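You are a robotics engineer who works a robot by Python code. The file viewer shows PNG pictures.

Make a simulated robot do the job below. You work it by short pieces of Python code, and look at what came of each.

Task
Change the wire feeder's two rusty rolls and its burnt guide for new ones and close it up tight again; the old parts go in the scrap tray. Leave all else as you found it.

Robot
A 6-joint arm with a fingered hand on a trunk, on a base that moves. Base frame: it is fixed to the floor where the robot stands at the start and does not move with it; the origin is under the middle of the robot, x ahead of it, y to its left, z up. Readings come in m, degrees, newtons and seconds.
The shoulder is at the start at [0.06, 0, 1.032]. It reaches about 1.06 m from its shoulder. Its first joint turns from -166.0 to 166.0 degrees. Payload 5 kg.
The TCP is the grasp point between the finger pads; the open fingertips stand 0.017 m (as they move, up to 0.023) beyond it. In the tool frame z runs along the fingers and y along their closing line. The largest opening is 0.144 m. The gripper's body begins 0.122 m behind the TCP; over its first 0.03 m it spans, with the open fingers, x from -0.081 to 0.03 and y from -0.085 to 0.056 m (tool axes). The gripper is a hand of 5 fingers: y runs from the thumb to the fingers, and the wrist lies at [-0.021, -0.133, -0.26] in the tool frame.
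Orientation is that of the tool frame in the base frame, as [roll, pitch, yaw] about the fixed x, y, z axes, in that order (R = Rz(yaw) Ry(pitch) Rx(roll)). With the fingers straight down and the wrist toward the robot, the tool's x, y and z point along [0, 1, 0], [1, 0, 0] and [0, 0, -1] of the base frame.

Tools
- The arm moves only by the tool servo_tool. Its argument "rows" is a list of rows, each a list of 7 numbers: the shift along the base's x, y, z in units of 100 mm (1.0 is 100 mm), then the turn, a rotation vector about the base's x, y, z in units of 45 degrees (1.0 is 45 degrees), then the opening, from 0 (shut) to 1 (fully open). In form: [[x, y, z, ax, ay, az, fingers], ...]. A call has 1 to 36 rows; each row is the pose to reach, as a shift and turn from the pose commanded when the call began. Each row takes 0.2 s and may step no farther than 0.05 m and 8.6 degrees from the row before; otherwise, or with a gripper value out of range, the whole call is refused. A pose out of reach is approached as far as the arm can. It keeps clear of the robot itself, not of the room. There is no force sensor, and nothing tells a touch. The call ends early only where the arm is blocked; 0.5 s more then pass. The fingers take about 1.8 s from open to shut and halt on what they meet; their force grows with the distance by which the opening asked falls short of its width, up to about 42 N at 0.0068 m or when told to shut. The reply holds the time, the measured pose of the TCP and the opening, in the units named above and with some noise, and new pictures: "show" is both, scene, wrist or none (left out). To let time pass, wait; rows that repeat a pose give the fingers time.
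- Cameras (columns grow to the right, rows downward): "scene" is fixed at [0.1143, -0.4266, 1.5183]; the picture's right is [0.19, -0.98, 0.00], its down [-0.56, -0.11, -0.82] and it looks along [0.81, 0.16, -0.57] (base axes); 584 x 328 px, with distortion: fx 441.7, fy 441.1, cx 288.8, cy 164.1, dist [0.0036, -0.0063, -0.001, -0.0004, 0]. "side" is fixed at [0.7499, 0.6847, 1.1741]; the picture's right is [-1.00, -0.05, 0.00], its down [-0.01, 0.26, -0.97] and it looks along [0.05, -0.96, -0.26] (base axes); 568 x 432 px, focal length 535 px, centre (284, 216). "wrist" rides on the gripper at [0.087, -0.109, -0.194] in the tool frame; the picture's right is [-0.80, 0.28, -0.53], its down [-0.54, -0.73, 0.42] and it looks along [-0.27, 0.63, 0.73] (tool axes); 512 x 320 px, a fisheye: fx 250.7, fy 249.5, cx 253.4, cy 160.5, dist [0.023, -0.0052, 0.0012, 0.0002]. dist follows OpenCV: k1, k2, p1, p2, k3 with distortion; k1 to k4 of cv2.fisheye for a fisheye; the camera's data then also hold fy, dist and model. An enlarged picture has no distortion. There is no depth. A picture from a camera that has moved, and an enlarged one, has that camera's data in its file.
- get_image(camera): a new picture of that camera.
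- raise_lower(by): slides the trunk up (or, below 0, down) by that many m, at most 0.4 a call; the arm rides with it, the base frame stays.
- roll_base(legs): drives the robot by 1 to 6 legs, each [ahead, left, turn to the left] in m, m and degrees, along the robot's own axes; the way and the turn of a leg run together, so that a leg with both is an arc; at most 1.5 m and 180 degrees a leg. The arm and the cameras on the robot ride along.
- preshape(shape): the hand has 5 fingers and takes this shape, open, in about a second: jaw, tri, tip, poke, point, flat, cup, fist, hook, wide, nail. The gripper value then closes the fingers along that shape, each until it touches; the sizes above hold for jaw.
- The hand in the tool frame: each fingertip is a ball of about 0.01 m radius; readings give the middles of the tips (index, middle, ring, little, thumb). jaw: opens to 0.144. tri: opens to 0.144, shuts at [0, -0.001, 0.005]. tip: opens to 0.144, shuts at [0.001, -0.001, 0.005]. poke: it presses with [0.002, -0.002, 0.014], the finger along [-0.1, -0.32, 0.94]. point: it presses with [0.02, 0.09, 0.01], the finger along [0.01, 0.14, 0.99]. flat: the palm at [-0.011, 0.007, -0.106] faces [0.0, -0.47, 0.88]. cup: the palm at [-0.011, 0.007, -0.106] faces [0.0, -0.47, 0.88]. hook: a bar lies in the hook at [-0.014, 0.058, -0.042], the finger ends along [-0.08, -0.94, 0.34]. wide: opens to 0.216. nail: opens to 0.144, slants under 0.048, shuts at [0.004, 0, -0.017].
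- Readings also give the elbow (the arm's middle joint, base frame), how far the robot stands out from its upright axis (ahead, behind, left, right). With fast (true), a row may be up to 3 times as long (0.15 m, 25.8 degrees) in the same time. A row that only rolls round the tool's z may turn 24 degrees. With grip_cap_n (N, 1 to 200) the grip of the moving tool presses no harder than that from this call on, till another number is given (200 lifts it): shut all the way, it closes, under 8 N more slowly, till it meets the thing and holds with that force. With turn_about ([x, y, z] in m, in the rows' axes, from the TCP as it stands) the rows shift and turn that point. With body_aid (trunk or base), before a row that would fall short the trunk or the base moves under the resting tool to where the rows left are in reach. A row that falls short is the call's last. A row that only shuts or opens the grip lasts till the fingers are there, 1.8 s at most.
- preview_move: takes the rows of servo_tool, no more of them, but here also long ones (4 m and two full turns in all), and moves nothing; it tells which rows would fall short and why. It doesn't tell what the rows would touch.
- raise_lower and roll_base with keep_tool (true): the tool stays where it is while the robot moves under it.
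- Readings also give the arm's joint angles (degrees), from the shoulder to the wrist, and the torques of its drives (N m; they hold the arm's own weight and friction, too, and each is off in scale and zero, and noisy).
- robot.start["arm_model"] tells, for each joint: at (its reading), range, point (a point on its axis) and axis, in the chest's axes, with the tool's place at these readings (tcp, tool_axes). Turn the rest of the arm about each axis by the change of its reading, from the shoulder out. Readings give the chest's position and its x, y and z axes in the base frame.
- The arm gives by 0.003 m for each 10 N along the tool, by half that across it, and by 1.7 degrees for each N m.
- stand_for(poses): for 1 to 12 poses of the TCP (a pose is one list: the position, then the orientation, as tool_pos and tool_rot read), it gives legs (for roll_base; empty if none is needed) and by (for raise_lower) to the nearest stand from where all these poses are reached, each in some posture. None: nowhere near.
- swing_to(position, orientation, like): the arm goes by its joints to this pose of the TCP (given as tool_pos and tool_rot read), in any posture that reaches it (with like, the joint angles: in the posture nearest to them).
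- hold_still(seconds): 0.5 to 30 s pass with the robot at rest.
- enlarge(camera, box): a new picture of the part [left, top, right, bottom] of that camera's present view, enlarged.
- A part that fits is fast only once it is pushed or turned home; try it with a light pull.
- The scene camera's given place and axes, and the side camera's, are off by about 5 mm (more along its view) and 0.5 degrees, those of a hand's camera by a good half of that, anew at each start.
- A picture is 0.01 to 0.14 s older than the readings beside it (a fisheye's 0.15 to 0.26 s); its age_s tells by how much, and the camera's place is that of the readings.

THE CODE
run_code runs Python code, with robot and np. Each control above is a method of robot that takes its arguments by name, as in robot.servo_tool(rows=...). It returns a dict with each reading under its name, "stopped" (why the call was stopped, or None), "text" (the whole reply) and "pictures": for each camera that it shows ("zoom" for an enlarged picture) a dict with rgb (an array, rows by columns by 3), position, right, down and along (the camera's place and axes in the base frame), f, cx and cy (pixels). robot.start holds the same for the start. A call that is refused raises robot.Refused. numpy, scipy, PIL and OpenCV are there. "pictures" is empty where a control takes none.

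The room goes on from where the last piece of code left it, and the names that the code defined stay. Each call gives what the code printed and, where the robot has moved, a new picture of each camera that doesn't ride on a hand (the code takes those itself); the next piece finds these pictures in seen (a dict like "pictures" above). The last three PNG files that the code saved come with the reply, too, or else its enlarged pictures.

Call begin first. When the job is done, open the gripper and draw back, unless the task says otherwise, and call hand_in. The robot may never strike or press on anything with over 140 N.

Request:
begin()

```text
The code runs in /workdir/runs/start0.
clock: 0.0
tool_pos: [0.3738, -0.345, 0.9881]
tool_rot: [-179.9, 0.0, 90.0]
grip_width: 0.1437
shape: jaw
fingertips: [[0.0088, 0.0809, 0.0045], [-0.0165, 0.0824, 0.0065], [-0.0395, 0.0832, 0.0006], [-0.0609, 0.08, -0.0259], [0.0004, -0.0832, 0.0032]]
joint angles: [63.8, -3.2, 0.0, 118.2, 24.1, 64.0, -102.8]
joint torques: [-0.73, -16.12, 1.9, -15.85, 2.37, 0.73, -0.14]
elbow: [0.0709, -0.0168, 1.3896]
trunk travel left (down, up): [-0.441, 0.149]
robot x, y, heading: [-0.0011, 0.0022, 0.1]
stands out: [0.481, 0.319, 0.319, 0.434]
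chest position: [-0.0001, 0.0001, 1.0317]
chest axes: [[1.0, 0.0, -0.0002], [0.0, 1.0, 0.0004], [0.0002, -0.0004, 1.0]]
at 0 s; pictures: scene, side
```

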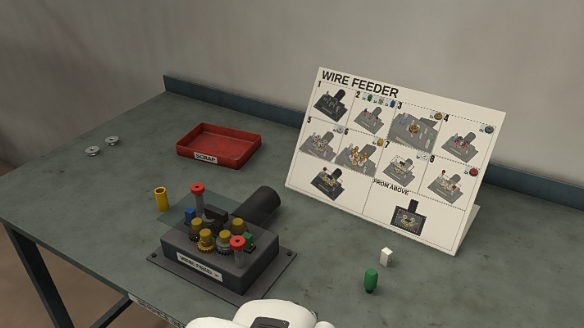

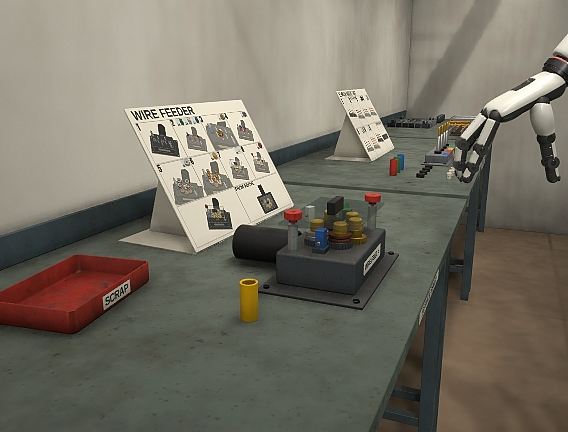

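```python
from PIL import Image
import cv2
print(robot.start.keys())
print(robot.start['arm_model'])
def zoom(cam,box,name=None):
    r=robot.enlarge(camera=cam,box=box)
    p=r['pictures']['zoom']
    if name: Image.fromarray(p['rgb']).save(name)
    return p
p=zoom('scene',[280,60,510,260],'a.png'); print(p['rgb'].shape,{k:v for k,v in p.items() if k!='rgb'})
p=zoom('scene',[140,170,310,310],'b.png')
p=zoom('side',[225,170,405,330],'c.png')
```

```text
dict_keys(['stopped', 'text', 'clock', 'tool_pos', 'tool_rot', 'grip_width', 'shape', 'fingertips', 'joint angles', 'joint torques', 'elbow', 'trunk travel left (down, up)', 'robot x, y, heading', 'stands out', 'chest position', 'chest axes', 'pictures', 'arm_model'])
{'at': [63.76, -3.18, 0.0, 118.25, 24.14, 63.95, -102.78], 'range': [[-164.0, 164.0], [-84.0, 118.0], [0.0, 0.0], [2.0, 147.0], [-164.0, 164.0], [-164.0, 164.0], [-172.0, 172.0]], 'point': [[0.0599, 0.0004, -0.1714], [0.0598, 0.0005, 0.0003], [0.0572, 0.0058, 0.1062], [0.0684, -0.0169, 0.3556], [0.1283, -0.1384, 0.3355], [0.24, -0.3651, 0.2174], [0.2822, -0.3651, 0.1615]], 'axis': [[0.0002, -0.0004, -1.0], [0.8969, 0.4421, 0.0], [0.0, 0.0, 0.0], [0.8969, 0.4421, 0.0], [0.4005, -0.8126, -0.4234], [0.9754, -0.1915, 0.109], [0.602, -0.0003, -0.7985]], 'slides': [False, False, False, False, False, False, False], 'tcp': [0.3734, -0.3439, -0.0428], 'tool_axes': [[0.0, 1.0, -0.0004], [1.0, 0.0, 0.0002], [0.0002, -0.0004, -1.0]]}
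(327, 584, 3) {'position': array([ 0.1143, -0.4266,  1.5183]), 'right': array([ 0.1935, -0.9811,  0.    ]), 'down': array([-0.5558, -0.1096, -0.824 ]), 'along': array([ 0.8085,  0.1594, -0.5665]), 'f': 721.4, 'cx': 118.4, 'cy': 170.0, 'age_s': 0.02}
at 0 s; pictures: a.png, b.png, c.png
```

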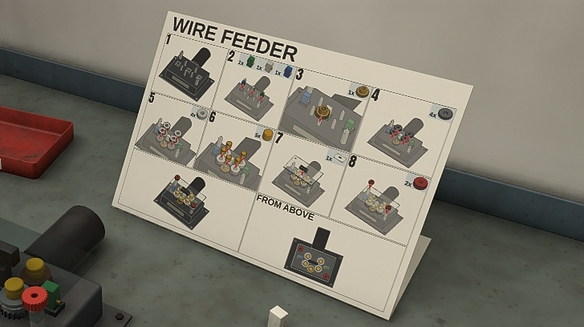

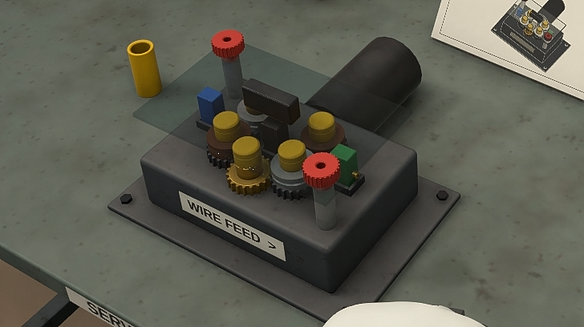

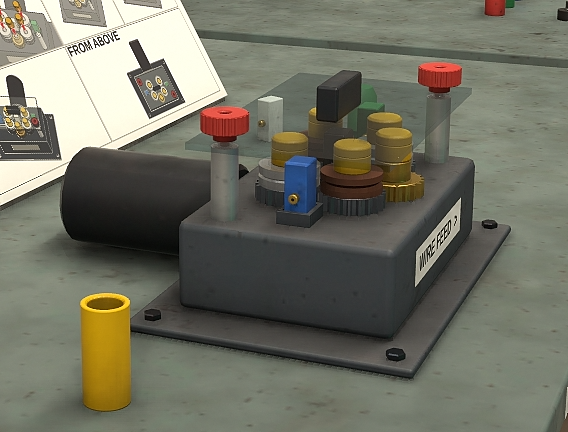

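```python
def zs(cam,box,name,s=2):
    p=zoom(cam,box)
    im=Image.fromarray(p['rgb']); im=im.resize((im.width*s,im.height*s),Image.LANCZOS); im.save(name)
    return p
zs('scene',[305,78,405,134],'a.png')
zs('scene',[385,100,500,165],'b.png')
zs('scene',[292,114,392,175],'c.png');
```

```text
at 0 s; pictures: a.png, b.png, c.png
```

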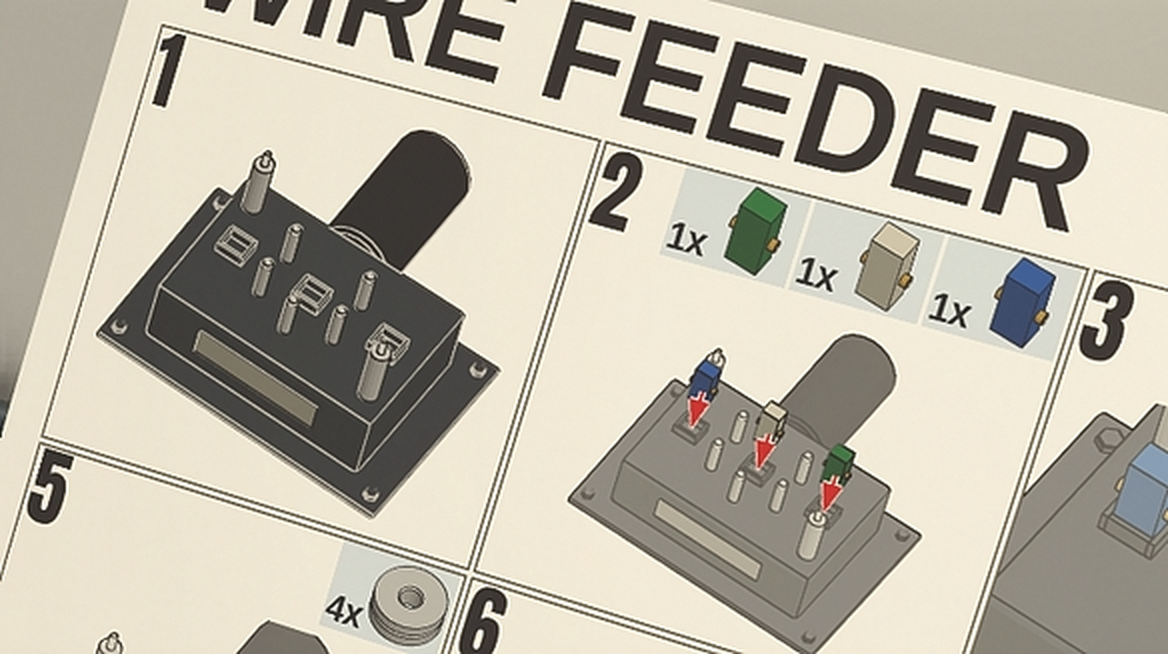

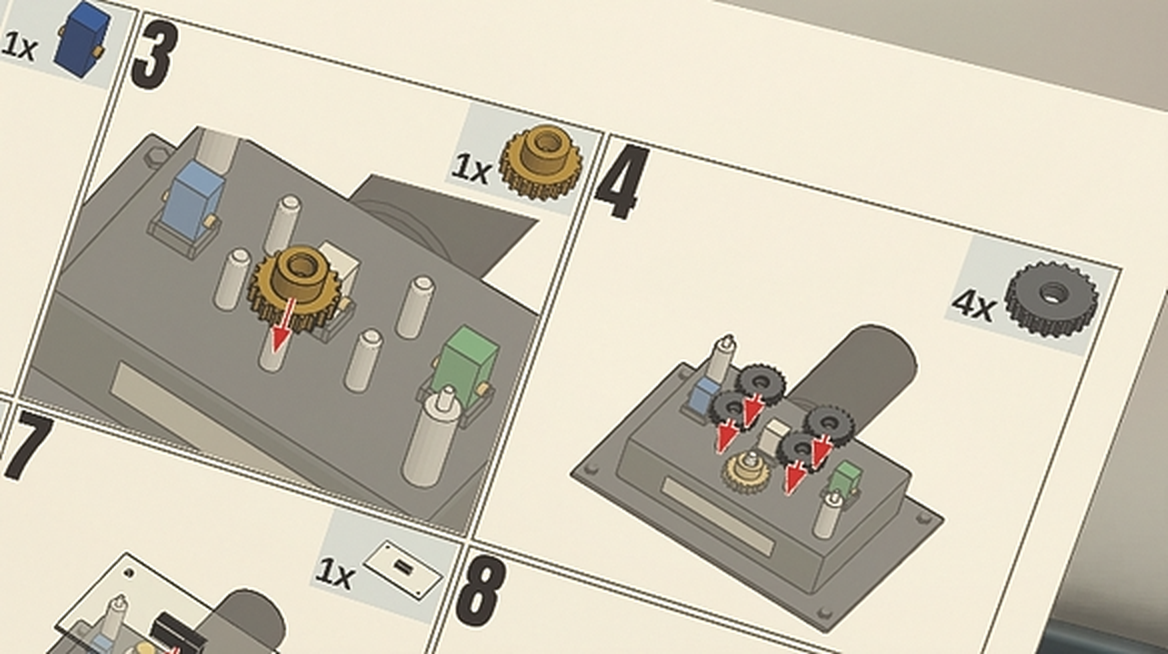

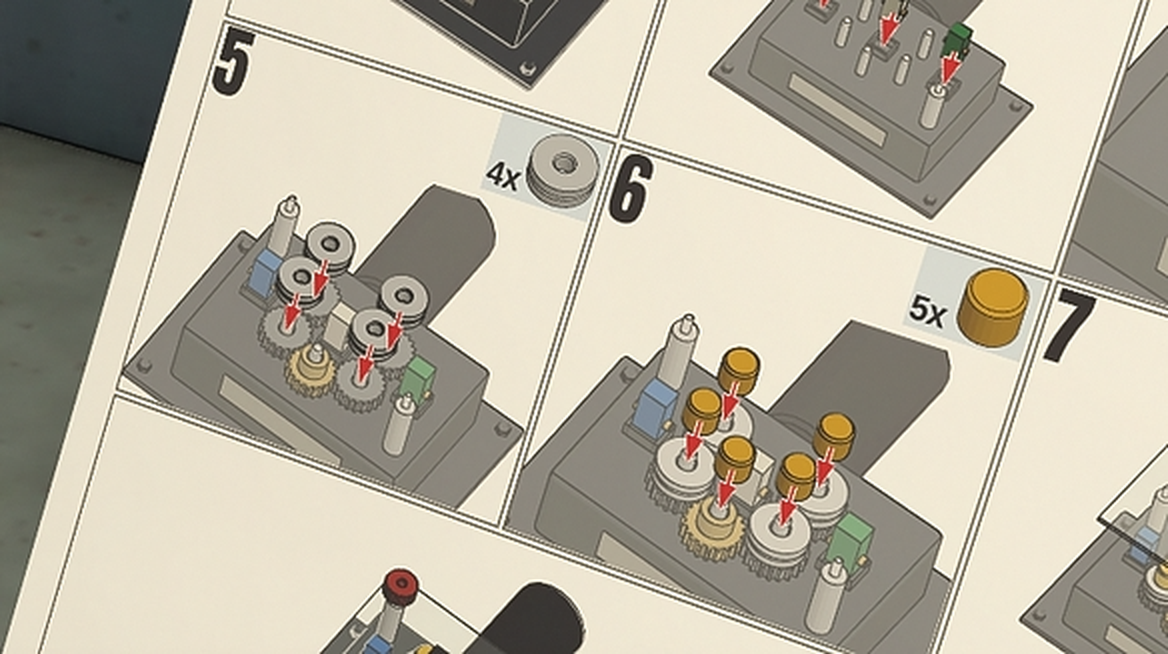

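```python
zs('scene',[378,148,480,205],'a.png')
zs('scene',[360,180,460,240],'b.png')
zs('scene',[292,158,372,205],'c.png');
```

```text
at 0 s; pictures: a.png, b.png, c.png
```

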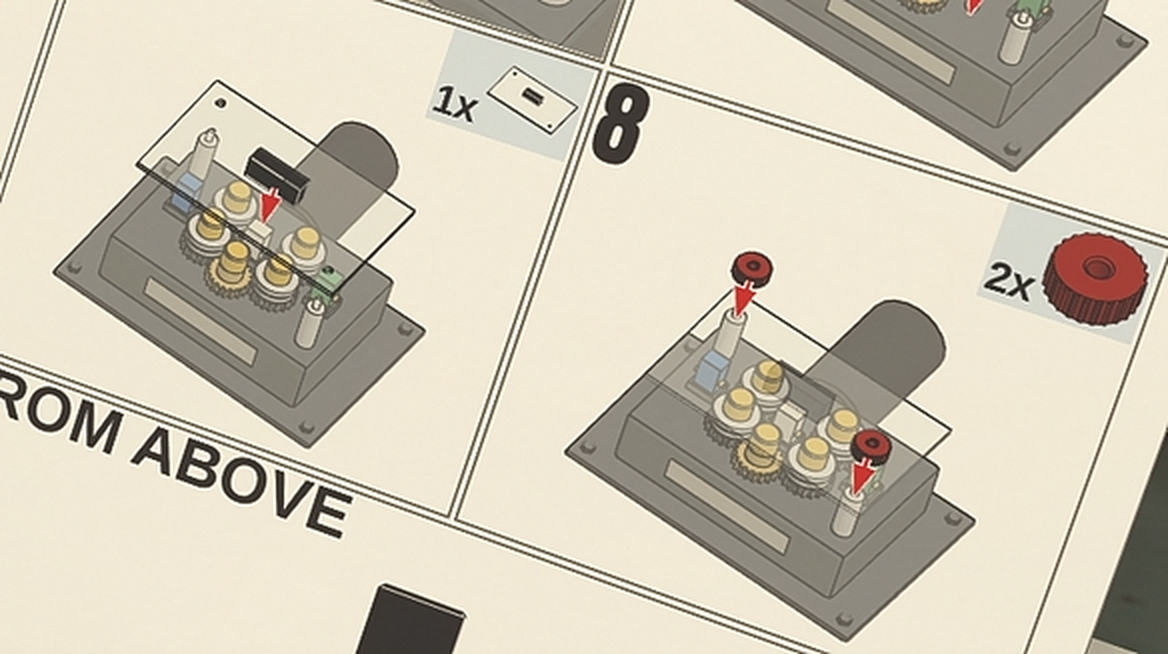

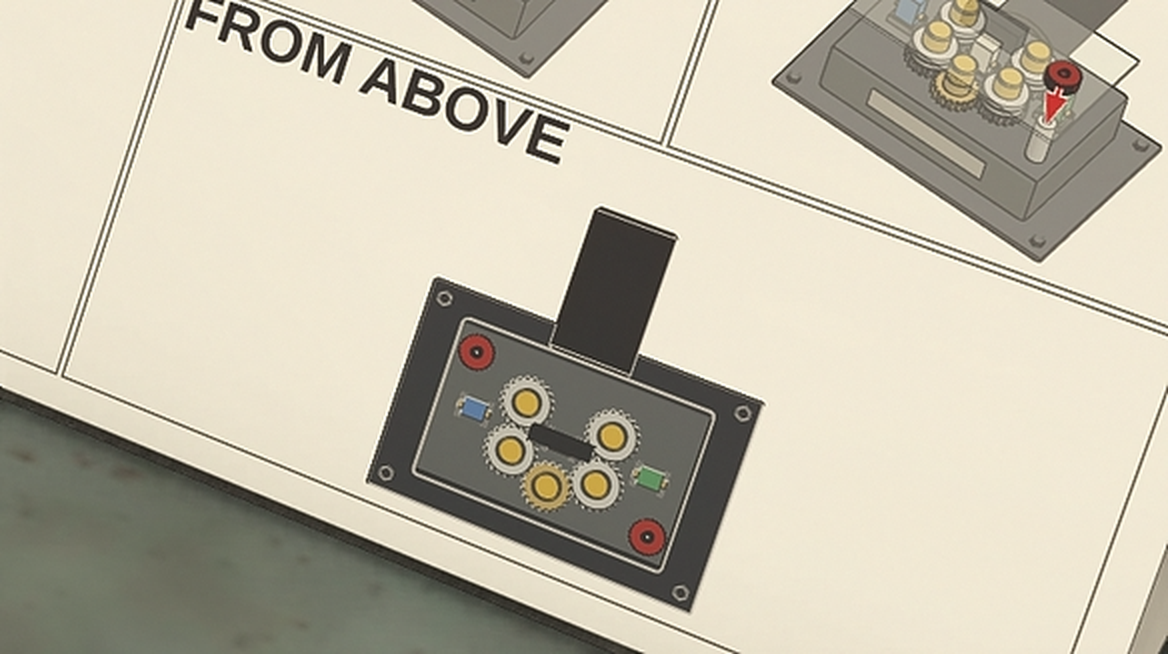

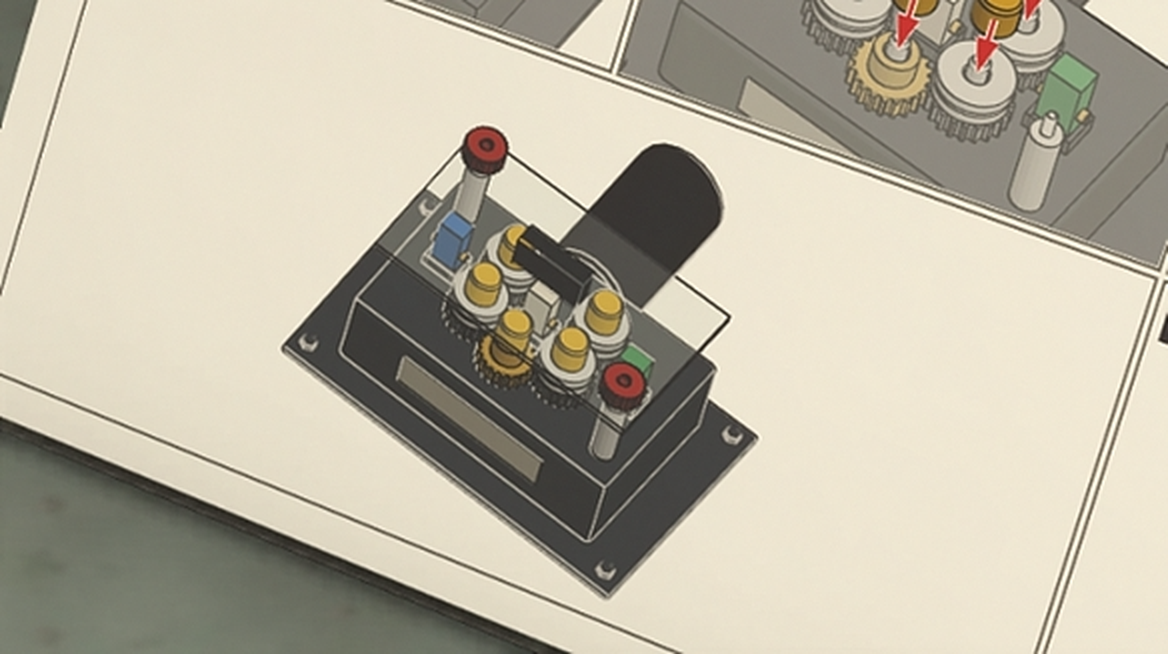

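```python
zs('scene',[60,120,160,176],'a.png')
zs('scene',[330,240,430,300],'b.png')
zs('scene',[165,178,275,268],'c.png');
```

```text
at 0 s; pictures: a.png, b.png, c.png
```

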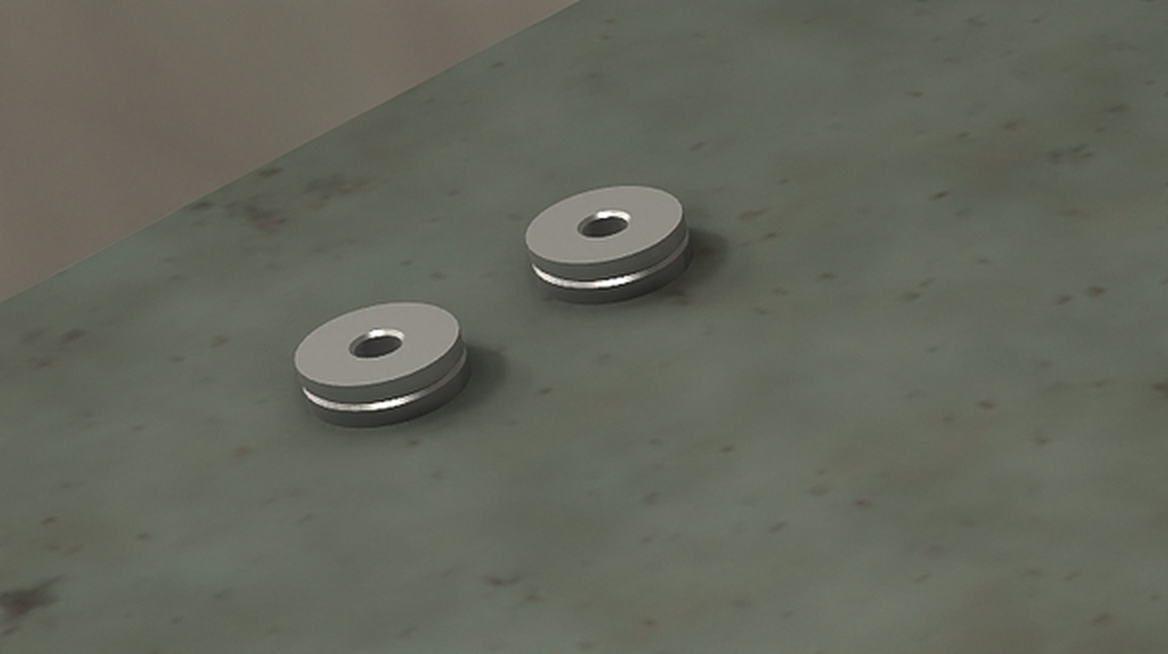

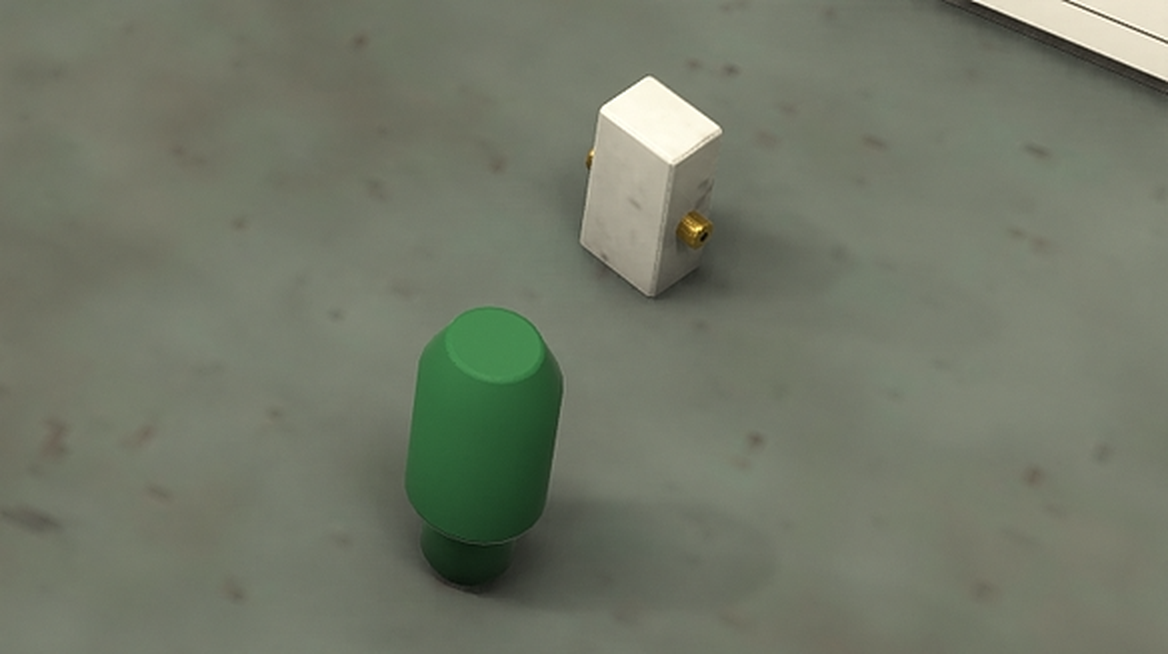

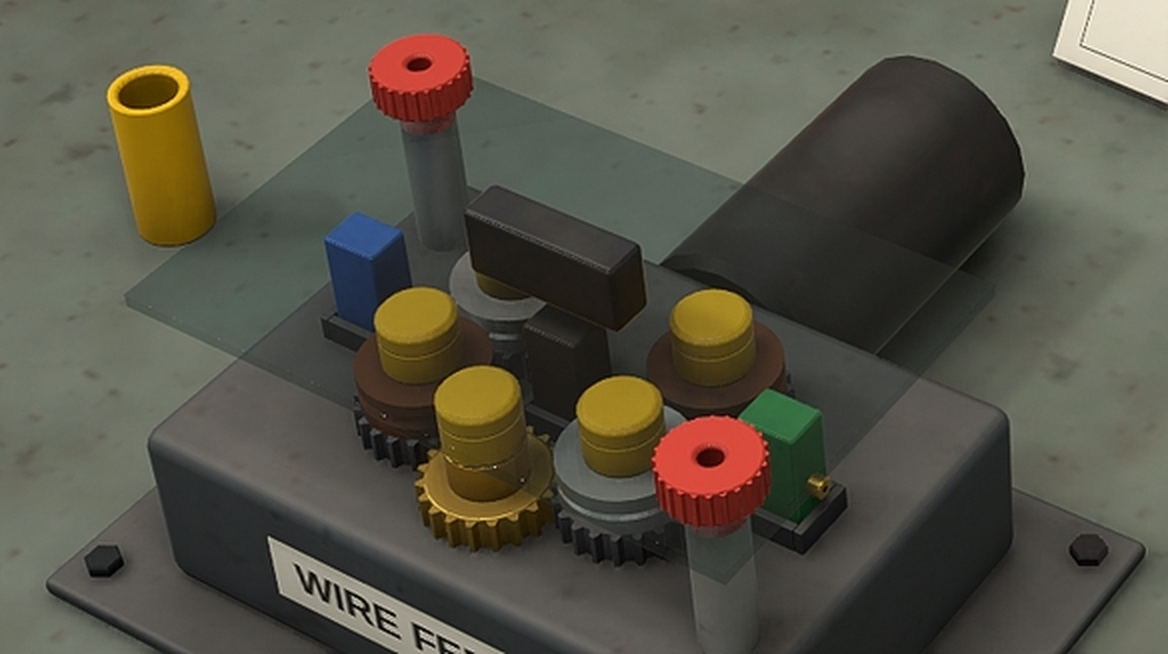

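```python
zs('scene',[110,272,210,328],'a.png')
zs('side',[400,250,470,340],'b.png')
zs('side',[275,180,395,270],'c.png');
```

```text
at 0 s; pictures: a.png, b.png, c.png
```

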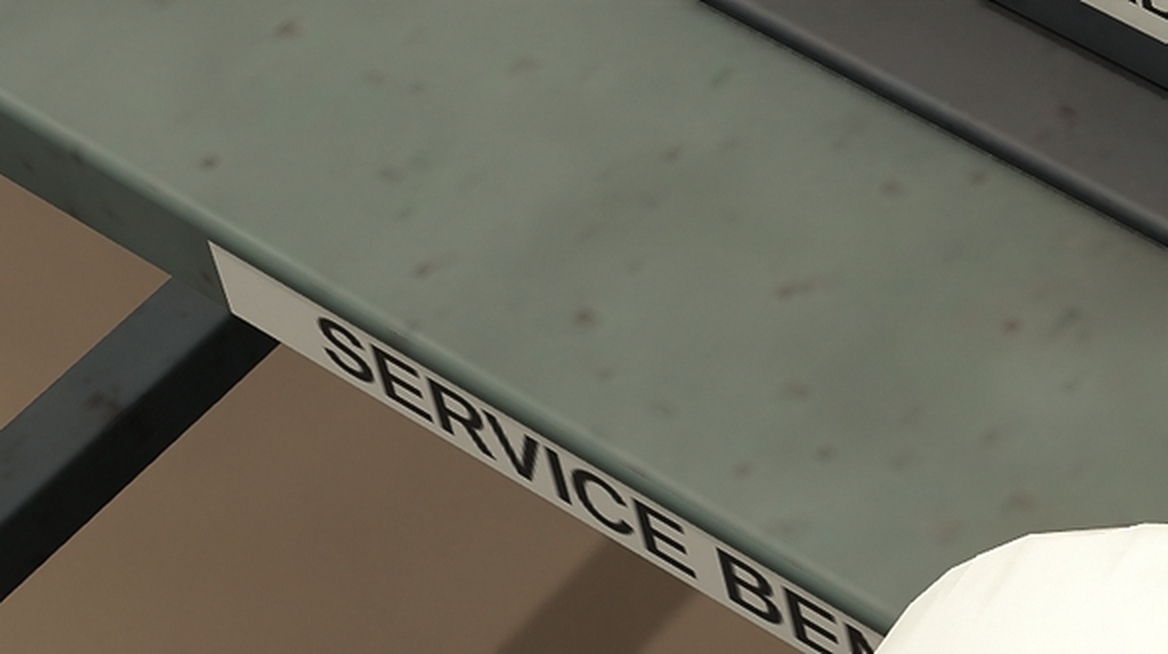

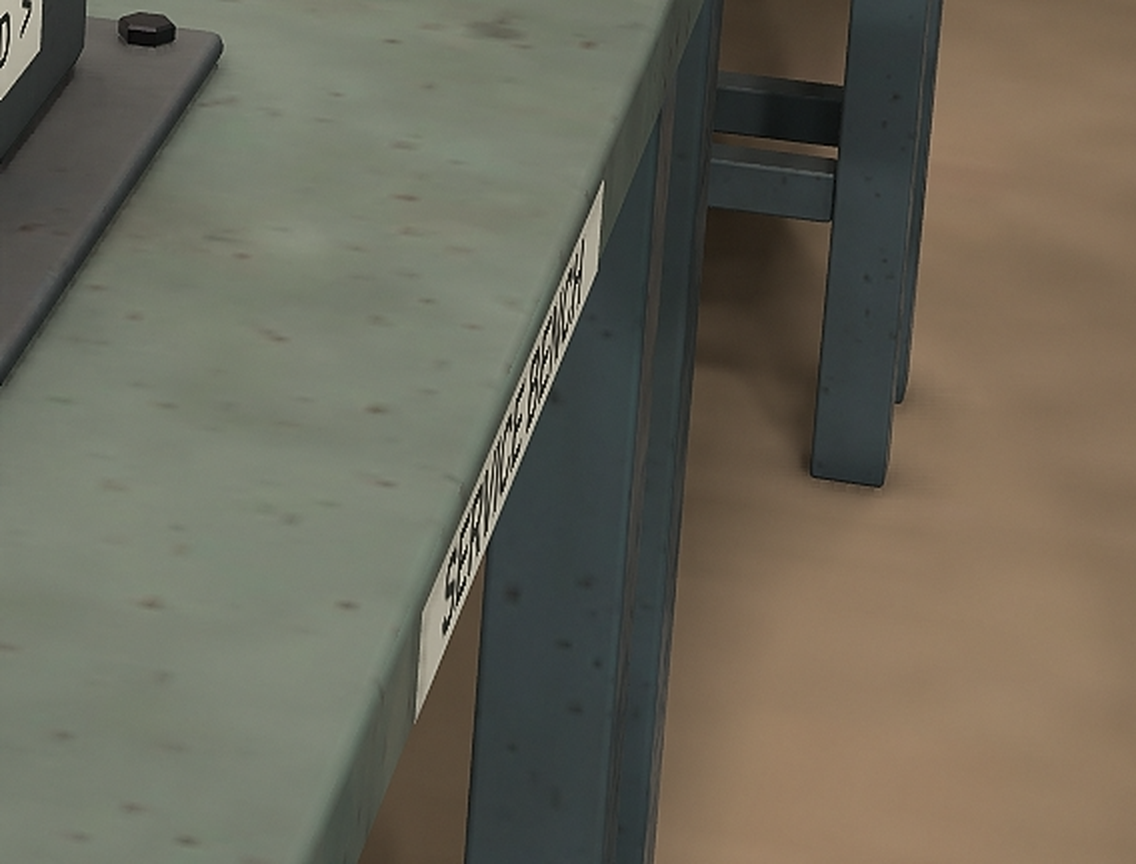

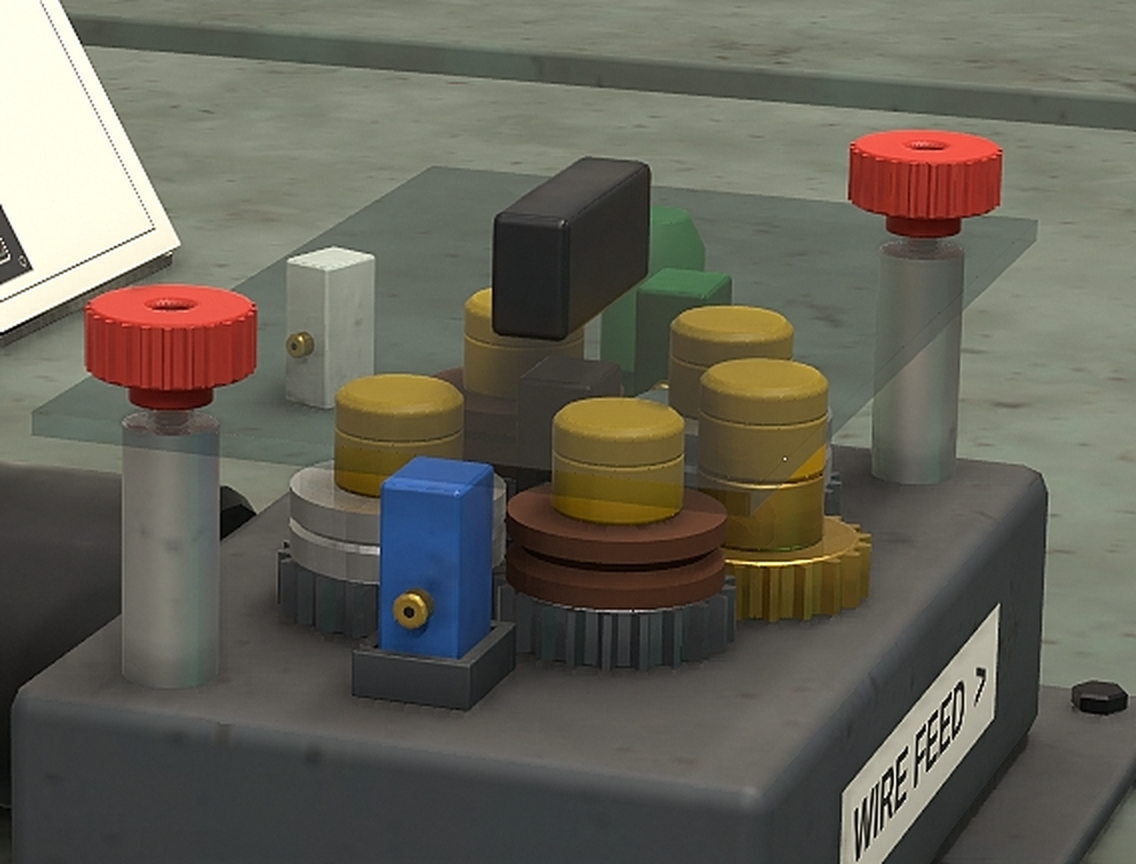

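```python
from scipy.spatial.transform import Rotation as Rot
np.set_printoptions(precision=4,suppress=True,linewidth=160)
def ray(p,u,v,s=1):
    # u,v in pixel coords of picture scaled by s
    u=(u+0.5)/s-0.5; v=(v+0.5)/s-0.5
    x=(u-p['cx'])/p['f']; y=(v-p['cy'])/p.get('fy',p['f'])
    if 'dist' in p and p['dist'] is not None:
        K=np.array([[p['f'],0,p['cx']],[0,p.get('fy',p['f']),p['cy']],[0,0,1.]])
        pt=np.array([[[u,v]]],float)
        if 'fish' in str(p.get('model','')):
            x,y=cv2.fisheye.undistortPoints(pt,K,np.array(p['dist'],float))[0,0]
        else:
            x,y=cv2.undistortPoints(pt,K,np.array(p['dist'],float))[0,0]
    d=np.array(p['along'])+x*np.array(p['right'])+y*np.array(p['down'])
    return np.array(p['position']),d/np.linalg.norm(d)
def tri(rays):
    A=np.zeros((3,3));b=np.zeros(3)
    for o,d in rays:
        M=np.eye(3)-np.outer(d,d);A+=M;b+=M@o
    X=np.linalg.solve(A,b)
    return X,[round(float(np.linalg.norm(np.cross(X-o,d))),4) for o,d in rays]
def onz(r,z):
    o,d=r; return o+d*(z-o[2])/d[2]
def proj(p,X,s=1):
    X=np.atleast_2d(X)-np.array(p['position'])
    c=np.stack([X@np.array(p['right']),X@np.array(p['down']),X@np.array(p['along'])],1)
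    if 'dist' in p and p['dist'] is not None:
        K=np.array([[p['f'],0,p['cx']],[0,p.get('fy',p['f']),p['cy']],[0,0,1.]])
        if 'fish' in str(p.get('model','')):
            uv=cv2.fisheye.projectPoints(c[None].astype(float),np.zeros(3),np.zeros(3),K,np.array(p['dist'],float))[0][0]
        else:
            uv=cv2.projectPoints(c.astype(float),np.zeros(3),np.zeros(3),K,np.array(p['dist'],float))[0][:,0]
    else:
        uv=np.stack([p['cx']+p['f']*c[:,0]/c[:,2],p['cy']+p['f']*c[:,1]/c[:,2]],1)
    return (uv+0.5)*s-0.5
S0=zoom('scene',[165,178,275,268]); D0=zoom('side',[275,180,395,270])
pts={'nutL':((420,64),(170,303)),'nutR':((709,456),(926,146)),'capFL':((415,311),(618,414)),'capM':((478,391),(764,374)),'capFR':((619,401),(732,320)),'blue':((364,235),(437,471)),'white':None}
for k,v in pts.items():
    if v: print(k,tri([ray(S0,*v[0],2),ray(D0,*v[1],2)]))
S1=zoom('scene',[330,240,430,300])
print('white',tri([ray(S1,660,120,2),ray(D0,331,257,2)]))
print('white bottom', tri([ray(S1,580,243,2),ray(D0,374,400,2)]))
for c in robot.start['pictures']: print(c,{k:v for k,v in robot.start['pictures'][c].items() if k!='rgb'})
r=robot.get_image(camera='wrist'); print({k:v for k,v in r['pictures']['wrist'].items() if k!='rgb'})
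Image.fromarray(r['pictures']['wrist']['rgb']).resize((1024,640)).save('a.png')
```

```text
nutL (array([ 0.7798, -0.1055,  0.9702]), [0.0004, 0.0004])
nutR (array([ 0.6461, -0.2296,  0.97  ]), [0.0006, 0.0006])
capFL (array([ 0.7064, -0.129 ,  0.9463]), [0.0006, 0.0006])
capM (array([ 0.6803, -0.156 ,  0.9462]), [0.0007, 0.0007])
capFR (array([ 0.6834, -0.1928,  0.9463]), [0.0009, 0.0009])
blue (array([ 0.7364, -0.1026,  0.9435]), [0.0003, 0.0003])
white (array([ 0.7574, -0.496 ,  0.8829]), [0.0026, 0.0026])
white bottom (array([ 0.749 , -0.4844,  0.8531]), [0.0058, 0.0058])
scene {'position': array([ 0.1143, -0.4266,  1.5183]), 'right': array([ 0.1935, -0.9811,  0.    ]), 'down': array([-0.5558, -0.1096, -0.824 ]), 'along': array([ 0.8085,  0.1594, -0.5665]), 'f': 441.7, 'cx': 288.8, 'cy': 164.1, 'fy': 441.1, 'dist': array([ 0.0036, -0.0063, -0.001 , -0.0004,  0.    ]), 'model': 'radial', 'age_s': 0.02}
wrist {'position': array([ 0.2641, -0.2583,  1.1827]), 'right': array([ 0.2851, -0.7966,  0.5332]), 'down': array([-0.7267, -0.5423, -0.4216]), 'along': array([ 0.625 , -0.2673, -0.7334]), 'f': 250.7, 'cx': 253.4, 'cy': 160.5, 'fy': 249.5, 'dist': array([ 0.023 , -0.0052,  0.0012,  0.0002]), 'model': 'fisheye', 'age_s': 0.201}
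side {'position': array([0.7499, 0.6847, 1.1741]), 'right': array([-0.9985, -0.0546,  0.    ]), 'down': array([-0.0141,  0.2581, -0.966 ]), 'along': array([ 0.0528, -0.9646, -0.2585]), 'f': 535.4, 'cx': 284.0, 'cy': 216.0, 'age_s': 0.043}
{'position': array([ 0.2641, -0.2583,  1.1827]), 'right': array([ 0.2851, -0.7966,  0.5332]), 'down': array([-0.7267, -0.5423, -0.4216]), 'along': array([ 0.625 , -0.2673, -0.7334]), 'f': 250.7, 'cx': 253.4, 'cy': 160.5, 'fy': 249.5, 'dist': array([ 0.023 , -0.0052,  0.0012,  0.0002]), 'model': 'fisheye', 'age_s': 0.201}
at 0 s; pictures: a.png
```

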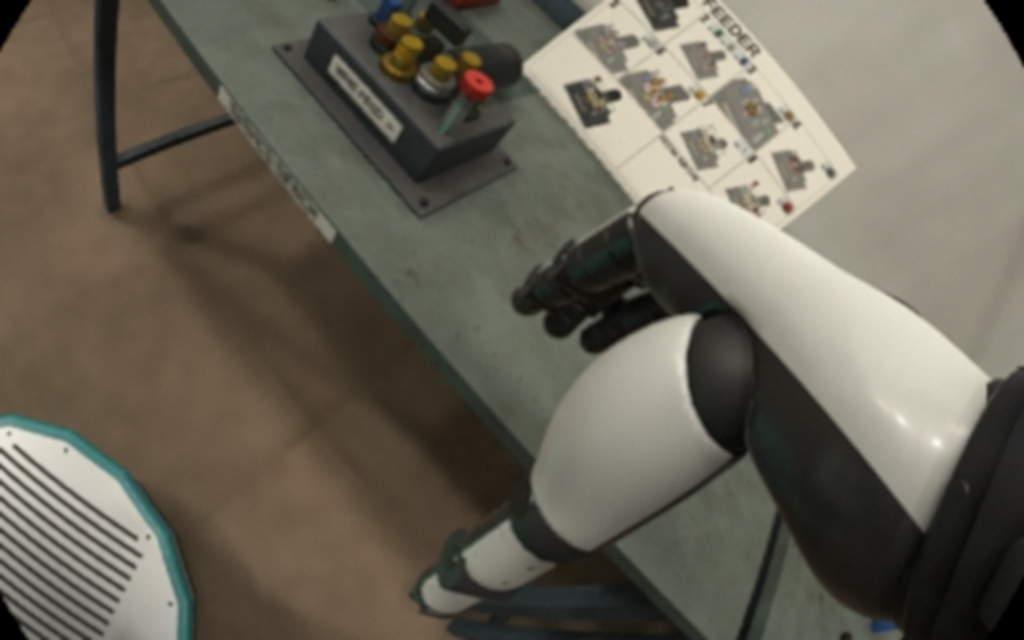

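```python
SC=robot.start['pictures']['scene']; SD=robot.start['pictures']['side']
Sb=zoom('scene',[140,170,310,310]); Db=zoom('side',[225,170,405,330])
print('bolt FL',tri([ray(Sb,126,198),ray(Db,395,351)]))
print('plate FL corner',tri([ray(Sb,107,207),ray(Db,413,373)]))
print('tube top',tri([ray(Sb,141,47),ray(Db,105,303)]))
zt=0.84
for z in (0.83,0.84,0.85):
    print(z,'tube bottom',onz(ray(Sb,148,88),z),onz(ray(Db,107,400),z))
Sr=zoom('scene',[60,120,160,176])
print('roll1',onz(ray(Sr,377,344,2),zt+.012),'roll2',onz(ray(Sr,604,224,2),zt+.012))
for n,uv in dict(trayA=(176,143),trayB=(202,123),trayC=(262,135),trayD=(238,160)).items(): print(n,onz(ray(SC,*uv),zt+.03))
for n,uv in dict(e0=(0,218),e1=(130,293),l0=(0,177),l1=(164,90),b1=(584,205),sheetL=(286,186),sheetR=(455,256),green=(370,290),white=(385,263)).items(): print(n,onz(ray(SC,*uv),zt))
print('tray side',tri([ray(SC,176,143),ray(SD,73,308)]))
```

```text
bolt FL (array([ 0.6849, -0.0346,  0.8573]), [0.0002, 0.0002])
plate FL corner (array([ 0.6766, -0.0197,  0.8517]), [0.0001, 0.0001])
tube top (array([0.8349, 0.0127, 0.9012]), [0.0007, 0.0007])
0.83 tube bottom [0.8563 0.0272 0.83  ] [ 0.8389 -0.0239  0.83  ]
0.84 tube bottom [0.8455 0.0206 0.84  ] [ 0.8363 -0.0033  0.84  ]
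0.85 tube bottom [0.8348 0.014  0.85  ] [0.8337 0.0173 0.85  ]
roll1 [1.0297 0.3138 0.852 ] roll2 [1.091 0.289 0.852]
trayA [1.0805 0.0838 0.87  ]
trayB [1.2026 0.0529 0.87  ]
trayC [ 1.1693 -0.1403  0.87  ]
trayD [ 1.0324 -0.1096  0.87  ]
e0 [0.7382 0.373  0.84  ]
e1 [ 0.5986 -0.0234  0.84  ]
l0 [0.8784 0.4881 0.84  ]
l1 [1.4559 0.2935 0.84  ]
b1 [ 1.0486 -0.9611  0.84  ]
sheetL [ 0.985  -0.2477  0.84  ]
sheetR [ 0.8174 -0.6405  0.84  ]
green [ 0.694  -0.4709  0.84  ]
white [ 0.7696 -0.4979  0.84  ]
tray side (array([1.0542, 0.0706, 0.8855]), [0.0018, 0.0018])
at 0 s; pictures: 021_zoom.png, 022_zoom.png, 023_zoom.png
```

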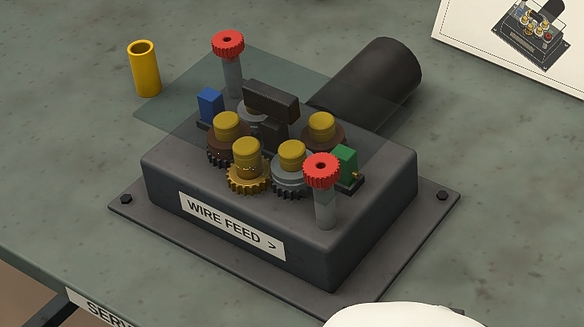

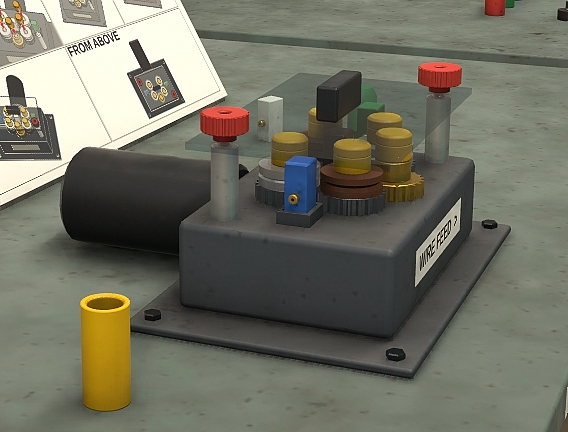

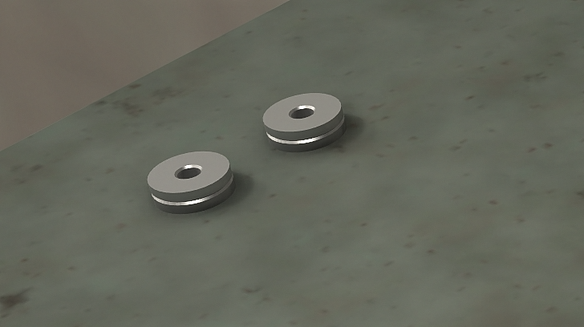

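```python
AM=robot.start['arm_model']
q0=np.array(AM['at']); JP=np.array(AM['point']); JA=np.array(AM['axis']); JR=np.array(AM['range'])
T0=np.eye(4); T0[:3,:3]=np.array(AM['tool_axes']).T; T0[:3,3]=AM['tcp']
idx=[0,1,3,4,5,6]
def rotm(a,t):
    a=a/np.linalg.norm(a);K=np.array([[0,-a[2],a[1]],[a[2],0,-a[0]],[-a[1],a[0],0]]);return np.eye(3)+np.sin(t)*K+(1-np.cos(t))*K@K
def fk(q,full=False):
    T=np.eye(4); P=[];A=[]
    for i in idx:
        P.append(T[:3,:3]@JP[i]+T[:3,3]);A.append(T[:3,:3]@JA[i])
        R=rotm(JA[i],np.radians(q[i]-q0[i])); M=np.eye(4);M[:3,:3]=R;M[:3,3]=JP[i]-R@JP[i]; T=T@M
    T=T@T0
    return (T,np.array(P),np.array(A)) if full else T
def ik(p,R,q,it=60):
    q=np.array(q,float)
    for k in range(it):
        T,P,A=fk(q,True)
        e=np.r_[p-T[:3,3],0.3*Rot.from_matrix(R@T[:3,:3].T).as_rotvec()]
        if np.linalg.norm(e)<1e-4: return q,True
        J=np.vstack([np.cross(A,T[:3,3]-P).T,0.3*A.T])
        dq=J.T@np.linalg.solve(J@J.T+1e-5*np.eye(6),e)
        m=np.abs(dq).max()
        if m>0.3: dq*=0.3/m
        q[idx]+=np.degrees(dq); q=np.clip(q,JR[:,0],JR[:,1])
    return q,False
def Rdown(yaw): # yaw: direction of tool y (thumb->fingers) in base frame, deg
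    return Rot.from_euler('xyz',[180,0,90+yaw],degrees=True).as_matrix()
print(Rdown(0))
def chestT(bx,by,h,z):
    T=np.eye(4);T[:3,:3]=rotm(np.array([0,0,1.]),np.radians(h));T[:3,3]=[bx,by,z];return T
def yawrange(p,C,y0=None):
    Ci=np.linalg.inv(C); pc=Ci[:3,:3]@p+Ci[:3,3]
    if y0 is None: y0=np.degrees(np.arctan2(p[1]-C[1,3],p[0]-C[0,3]))
    qs=q0.copy(); qs[0]=63.76+(-47.6-np.degrees(np.arctan2(pc[1],pc[0]-.06)))
    q,ok=ik(pc,Ci[:3,:3]@Rdown(y0),qs,200)
    if not ok: return None
    out=[]
    for s in (-1,1):
        qq=q.copy();y=y0
        while abs(y-y0)<300:
            q2,ok=ik(pc,Ci[:3,:3]@Rdown(y+5*s),qq)
            if not ok or np.abs(q2-qq).max()>25: break
            qq=q2;y+=5*s
        out.append((round(y),qq.round(0)))
    return q.round(0),out
tg=dict(nutL=[.78,-.1055,.965],nutR=[.646,-.23,.965],r1=[1.015,.30,.86],r2=[1.075,.28,.86],tray=[1.08,-.03,.9],white=[.757,-.497,.87])
for C in (chestT(.22,-.02,-19,1.03),chestT(.22,-.02,-19,1.15)):
  for k,p in tg.items(): print(k,yawrange(np.array(p),C))
```

```text
[[ 0.  1.  0.]
 [ 1. -0. -0.]
 [ 0.  0. -1.]]
nutL (array([ -9.,  -7.,   0., 126.,  -5.,  28., -11.]), [(-234, array([ -4.,  31.,   0.,  76., -23., 128., 172.])), (111, array([  -1.,   28.,    0.,   81.,  -11.,  117., -172.]))])
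nutR (array([ 13., -23.,   0., 139.,  -0.,  31., -20.]), [(-251, array([ 17.,  17.,   0.,  97., -20., 120., 172.])), (89, array([  21.,   13.,    0.,  102.,   -7.,  109., -170.]))])
r1 (array([-42.,  47.,   0.,  66., -11.,  35.,  -6.]), [(-48, array([-53.,  75.,   0.,  15., -69., 102.,  52.])), (77, array([-35.,  69.,   0.,  26.,  11.,  82., -93.]))])
r2 (array([-40.,  57.,   0.,  47., -13.,  44., -10.]), [(-26, array([-47.,  71.,   0.,  24., -54.,  77.,  40.])), (49, array([-35.,  69.,   0.,  27.,   7.,  64., -60.]))])
tray (array([-18.,  43.,   0.,  67., -10.,  39., -10.]), [(-71, array([-29.,  66.,   0.,  27., -67.,  99.,  54.])), (54, array([-10.,  66.,   0.,  26.,   9.,  86., -94.]))])
white (array([ 27.,  23.,   0., 102.,   5.,  20., -18.]), [(-182, array([ 17.,  69.,   0.,  26., -89., 156.,  74.])), (73, array([  33.,   66.,    0.,   30.,  -18.,  132., -172.]))])
nutL (array([ -9.,   5.,   0., 133.,   8.,   7., -13.]), [(-9, array([ -9.,   5.,   0., 133.,   8.,   7., -13.])), (-9, array([ -9.,   5.,   0., 133.,   8.,   7., -13.]))])
nutR None
r1 (array([-42.,  56.,   0.,  68.,  -8.,  22.,  -2.]), [(-48, array([-53.,  79.,   0.,  25., -64.,  88.,  66.])), (77, array([-35.,  76.,   0.,  31.,  18.,  70., -96.]))])
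r2 (array([-40.,  66.,   0.,  50., -10.,  32.,  -6.]), [(-31, array([-48.,  85.,   0.,  14., -56.,  77.,  48.])), (54, array([-34.,  80.,   0.,  22.,  13.,  60., -69.]))])
tray (array([-18.,  51.,   0.,  70.,  -6.,  25.,  -7.]), [(-76, array([-29.,  75.,   0.,  27., -66.,  93.,  66.])), (59, array([ -10.,   76.,    0.,   25.,   14.,   81., -102.]))])
white (array([ 27.,  35.,   0., 104.,  38.,   5., -44.]), [(-42, array([ 27.,  35.,   0., 104.,  38.,   5., -44.])), (73, array([  33.,   72.,    0.,   36.,   -9.,  116., -168.]))])
at 0 s; pictures: none, as the robot has not moved
```

```python
LAST={}
def upd(r):
    global LAST
    LAST=r; return r
def brief(r):
    print('t',r['clock'],'pos',np.array(r['tool_pos']),'rot',r['tool_rot'],'w',r['grip_width'],'stop',r['stopped'])
for sh in ('tri','tip','nail'):
    r=robot.preshape(shape=sh); print(sh,r['grip_width'],r['fingertips'])
    for w in (0.06,0.04,0.03,0.02,0.012,0):
        r=robot.servo_tool(rows=[[0,0,0,0,0,0,w/0.144]]); print('  ',w,r['grip_width'],r['fingertips'])
        if w==0.03: zs('side',[430,60,568,200],f'{sh}.png',1)
print(r['text'])
```

```text
tri 0.1437 [[0.013, 0.0809, 0.005], [-0.0125, 0.0816, 0.006], [-0.0372, -0.0112, -0.076], [-0.0521, -0.0125, -0.0805], [0.0004, -0.0832, 0.0032]]
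   0.06 0.0575 [[0.0125, 0.0396, 0.0061], [-0.0136, 0.0385, 0.0056], [-0.0353, -0.0102, -0.0792], [-0.0511, -0.012, -0.0879], [-0.0003, -0.0402, 0.0041]]
   0.04 0.0366 [[0.0131, 0.0296, 0.0065], [-0.0125, 0.0301, 0.006], [-0.0353, -0.0102, -0.0792], [-0.052, -0.012, -0.089], [0.0004, -0.031, 0.0037]]
   0.03 0.0278 [[0.0118, 0.0234, 0.0044], [-0.0119, 0.0238, 0.0052], [-0.0353, -0.0102, -0.0792], [-0.0528, -0.0121, -0.0887], [0.0001, -0.0213, 0.0023]]
   0.02 0.0194 [[0.0127, 0.0183, 0.0041], [-0.0126, 0.0166, 0.0041], [-0.0341, -0.0104, -0.0811], [-0.0517, -0.0104, -0.089], [0.0007, -0.0119, 0.0021]]
   0.012 0.0124 [[0.0115, 0.0158, 0.0059], [-0.0126, 0.0162, 0.0047], [-0.0348, -0.0095, -0.0784], [-0.0523, -0.0107, -0.0889], [0.0003, -0.0177, 0.0035]]
   0 0.0 [[0.0121, 0.0058, 0.005], [-0.0129, 0.0061, 0.0047], [-0.0352, -0.0102, -0.0791], [-0.0511, -0.0105, -0.0877], [0.0004, -0.0066, 0.0036]]
tip 0.1337 [[0.003, 0.077, 0.0048], [-0.0128, -0.0081, -0.0637], [-0.0352, -0.0102, -0.0791], [-0.0511, -0.0105, -0.0877], [0.0005, -0.071, 0.0056]]
   0.06 0.0569 [[-0.0004, 0.0397, 0.0063], [-0.0118, -0.0049, -0.0665], [-0.035, -0.01, -0.0786], [-0.0514, -0.0114, -0.088], [0.0001, -0.0412, 0.0038]]
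   0.04 0.0388 [[0.0001, 0.0291, 0.0056], [-0.0118, -0.0049, -0.0665], [-0.035, -0.01, -0.0786], [-0.0514, -0.0114, -0.088], [0.0003, -0.0312, 0.0036]]
   0.03 0.029 [[0.0008, 0.0229, 0.0059], [-0.012, -0.0053, -0.0666], [-0.035, -0.01, -0.0786], [-0.0507, -0.0105, -0.0876], [0.0002, -0.0256, 0.0041]]
   0.02 0.0189 [[0.0009, 0.015, 0.0047], [-0.0117, -0.0049, -0.0671], [-0.0352, -0.0101, -0.0788], [-0.0506, -0.0116, -0.0891], [-0.0001, -0.0171, 0.003]]
   0.012 0.0121 [[0.0024, 0.0089, 0.0031], [-0.0112, -0.0045, -0.0705], [-0.0354, -0.0103, -0.0834], [-0.0523, -0.011, -0.0911], [0.0005, -0.009, 0.0018]]
   0 0.0 [[0.0026, 0.0073, 0.006], [-0.0116, -0.0049, -0.0717], [-0.0345, -0.0098, -0.0818], [-0.0507, -0.0106, -0.0911], [-0.0002, -0.0069, 0.0044]]
nail 0.1305 [[-0.0013, 0.077, 0.0056], [-0.0116, -0.0052, -0.0677], [-0.0354, -0.0113, -0.0809], [-0.0512, -0.012, -0.0908], [-0.0001, -0.0768, 0.0049]]
   0.06 0.0602 [[-0.0004, 0.0373, -0.0064], [-0.0121, -0.0052, -0.0677], [-0.0357, -0.0117, -0.0792], [-0.0508, -0.0125, -0.0882], [0.0002, -0.0397, -0.0064]]
   0.04 0.0408 [[0.0028, 0.0304, -0.0169], [-0.012, -0.0059, -0.067], [-0.0347, -0.0101, -0.0793], [-0.0514, -0.0118, -0.0882], [0.0015, -0.0325, -0.0185]]
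   0.03 0.0283 [[0.0031, 0.0259, -0.0158], [-0.0118, -0.0055, -0.0668], [-0.0347, -0.0101, -0.0793], [-0.0521, -0.0114, -0.0875], [0.0031, -0.0275, -0.0171]]
   0.02 0.0173 [[0.0038, 0.0186, -0.0158], [-0.0126, -0.0044, -0.0679], [-0.0347, -0.0101, -0.0793], [-0.0514, -0.0121, -0.0877], [0.0035, -0.02, -0.0183]]
   0.012 0.0102 [[0.0035, 0.0168, -0.016], [-0.0115, -0.0061, -0.067], [-0.0347, -0.0101, -0.0793], [-0.0511, -0.0107, -0.0876], [0.003, -0.0166, -0.0178]]
   0 0.0 [[0.0051, 0.0083, -0.0156], [-0.0122, -0.0062, -0.0708], [-0.0352, -0.0105, -0.0814], [-0.0507, -0.0109, -0.0907], [0.0029, -0.0078, -0.0182]]
clock: 26.1
tool_pos: [0.3737, -0.345, 0.9881]
tool_rot: [-179.9, 0.0, 90.0]
grip_width: 0.0
shape: nail
fingertips: [[0.0051, 0.0083, -0.0156], [-0.0122, -0.0062, -0.0708], [-0.0352, -0.0105, -0.0814], [-0.0507, -0.0109, -0.0907], [0.0029, -0.0078, -0.0182]]
joint angles: [63.8, -3.2, 0.0, 118.3, 24.1, 64.0, -102.8]
joint torques: [-1.12, -15.59, 2.01, -15.65, 2.36, 0.64, -0.22]
elbow: [0.0713, -0.0173, 1.3888]
joints allow a turn about the tool's z of: [40.0, -70.0]
trunk travel left (down, up): [-0.441, 0.149]
robot x, y, heading: [-0.0011, 0.0022, 0.1]
stands out: [0.444, 0.319, 0.319, 0.434]
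chest position: [-0.0001, 0.0001, 1.0317]
chest axes: [[1.0, 0.0, -0.0002], [0.0, 1.0, 0.0005], [0.0002, -0.0005, 1.0]]
at 26 s; pictures: scene, side, tri.png, tip.png, nail.png
```

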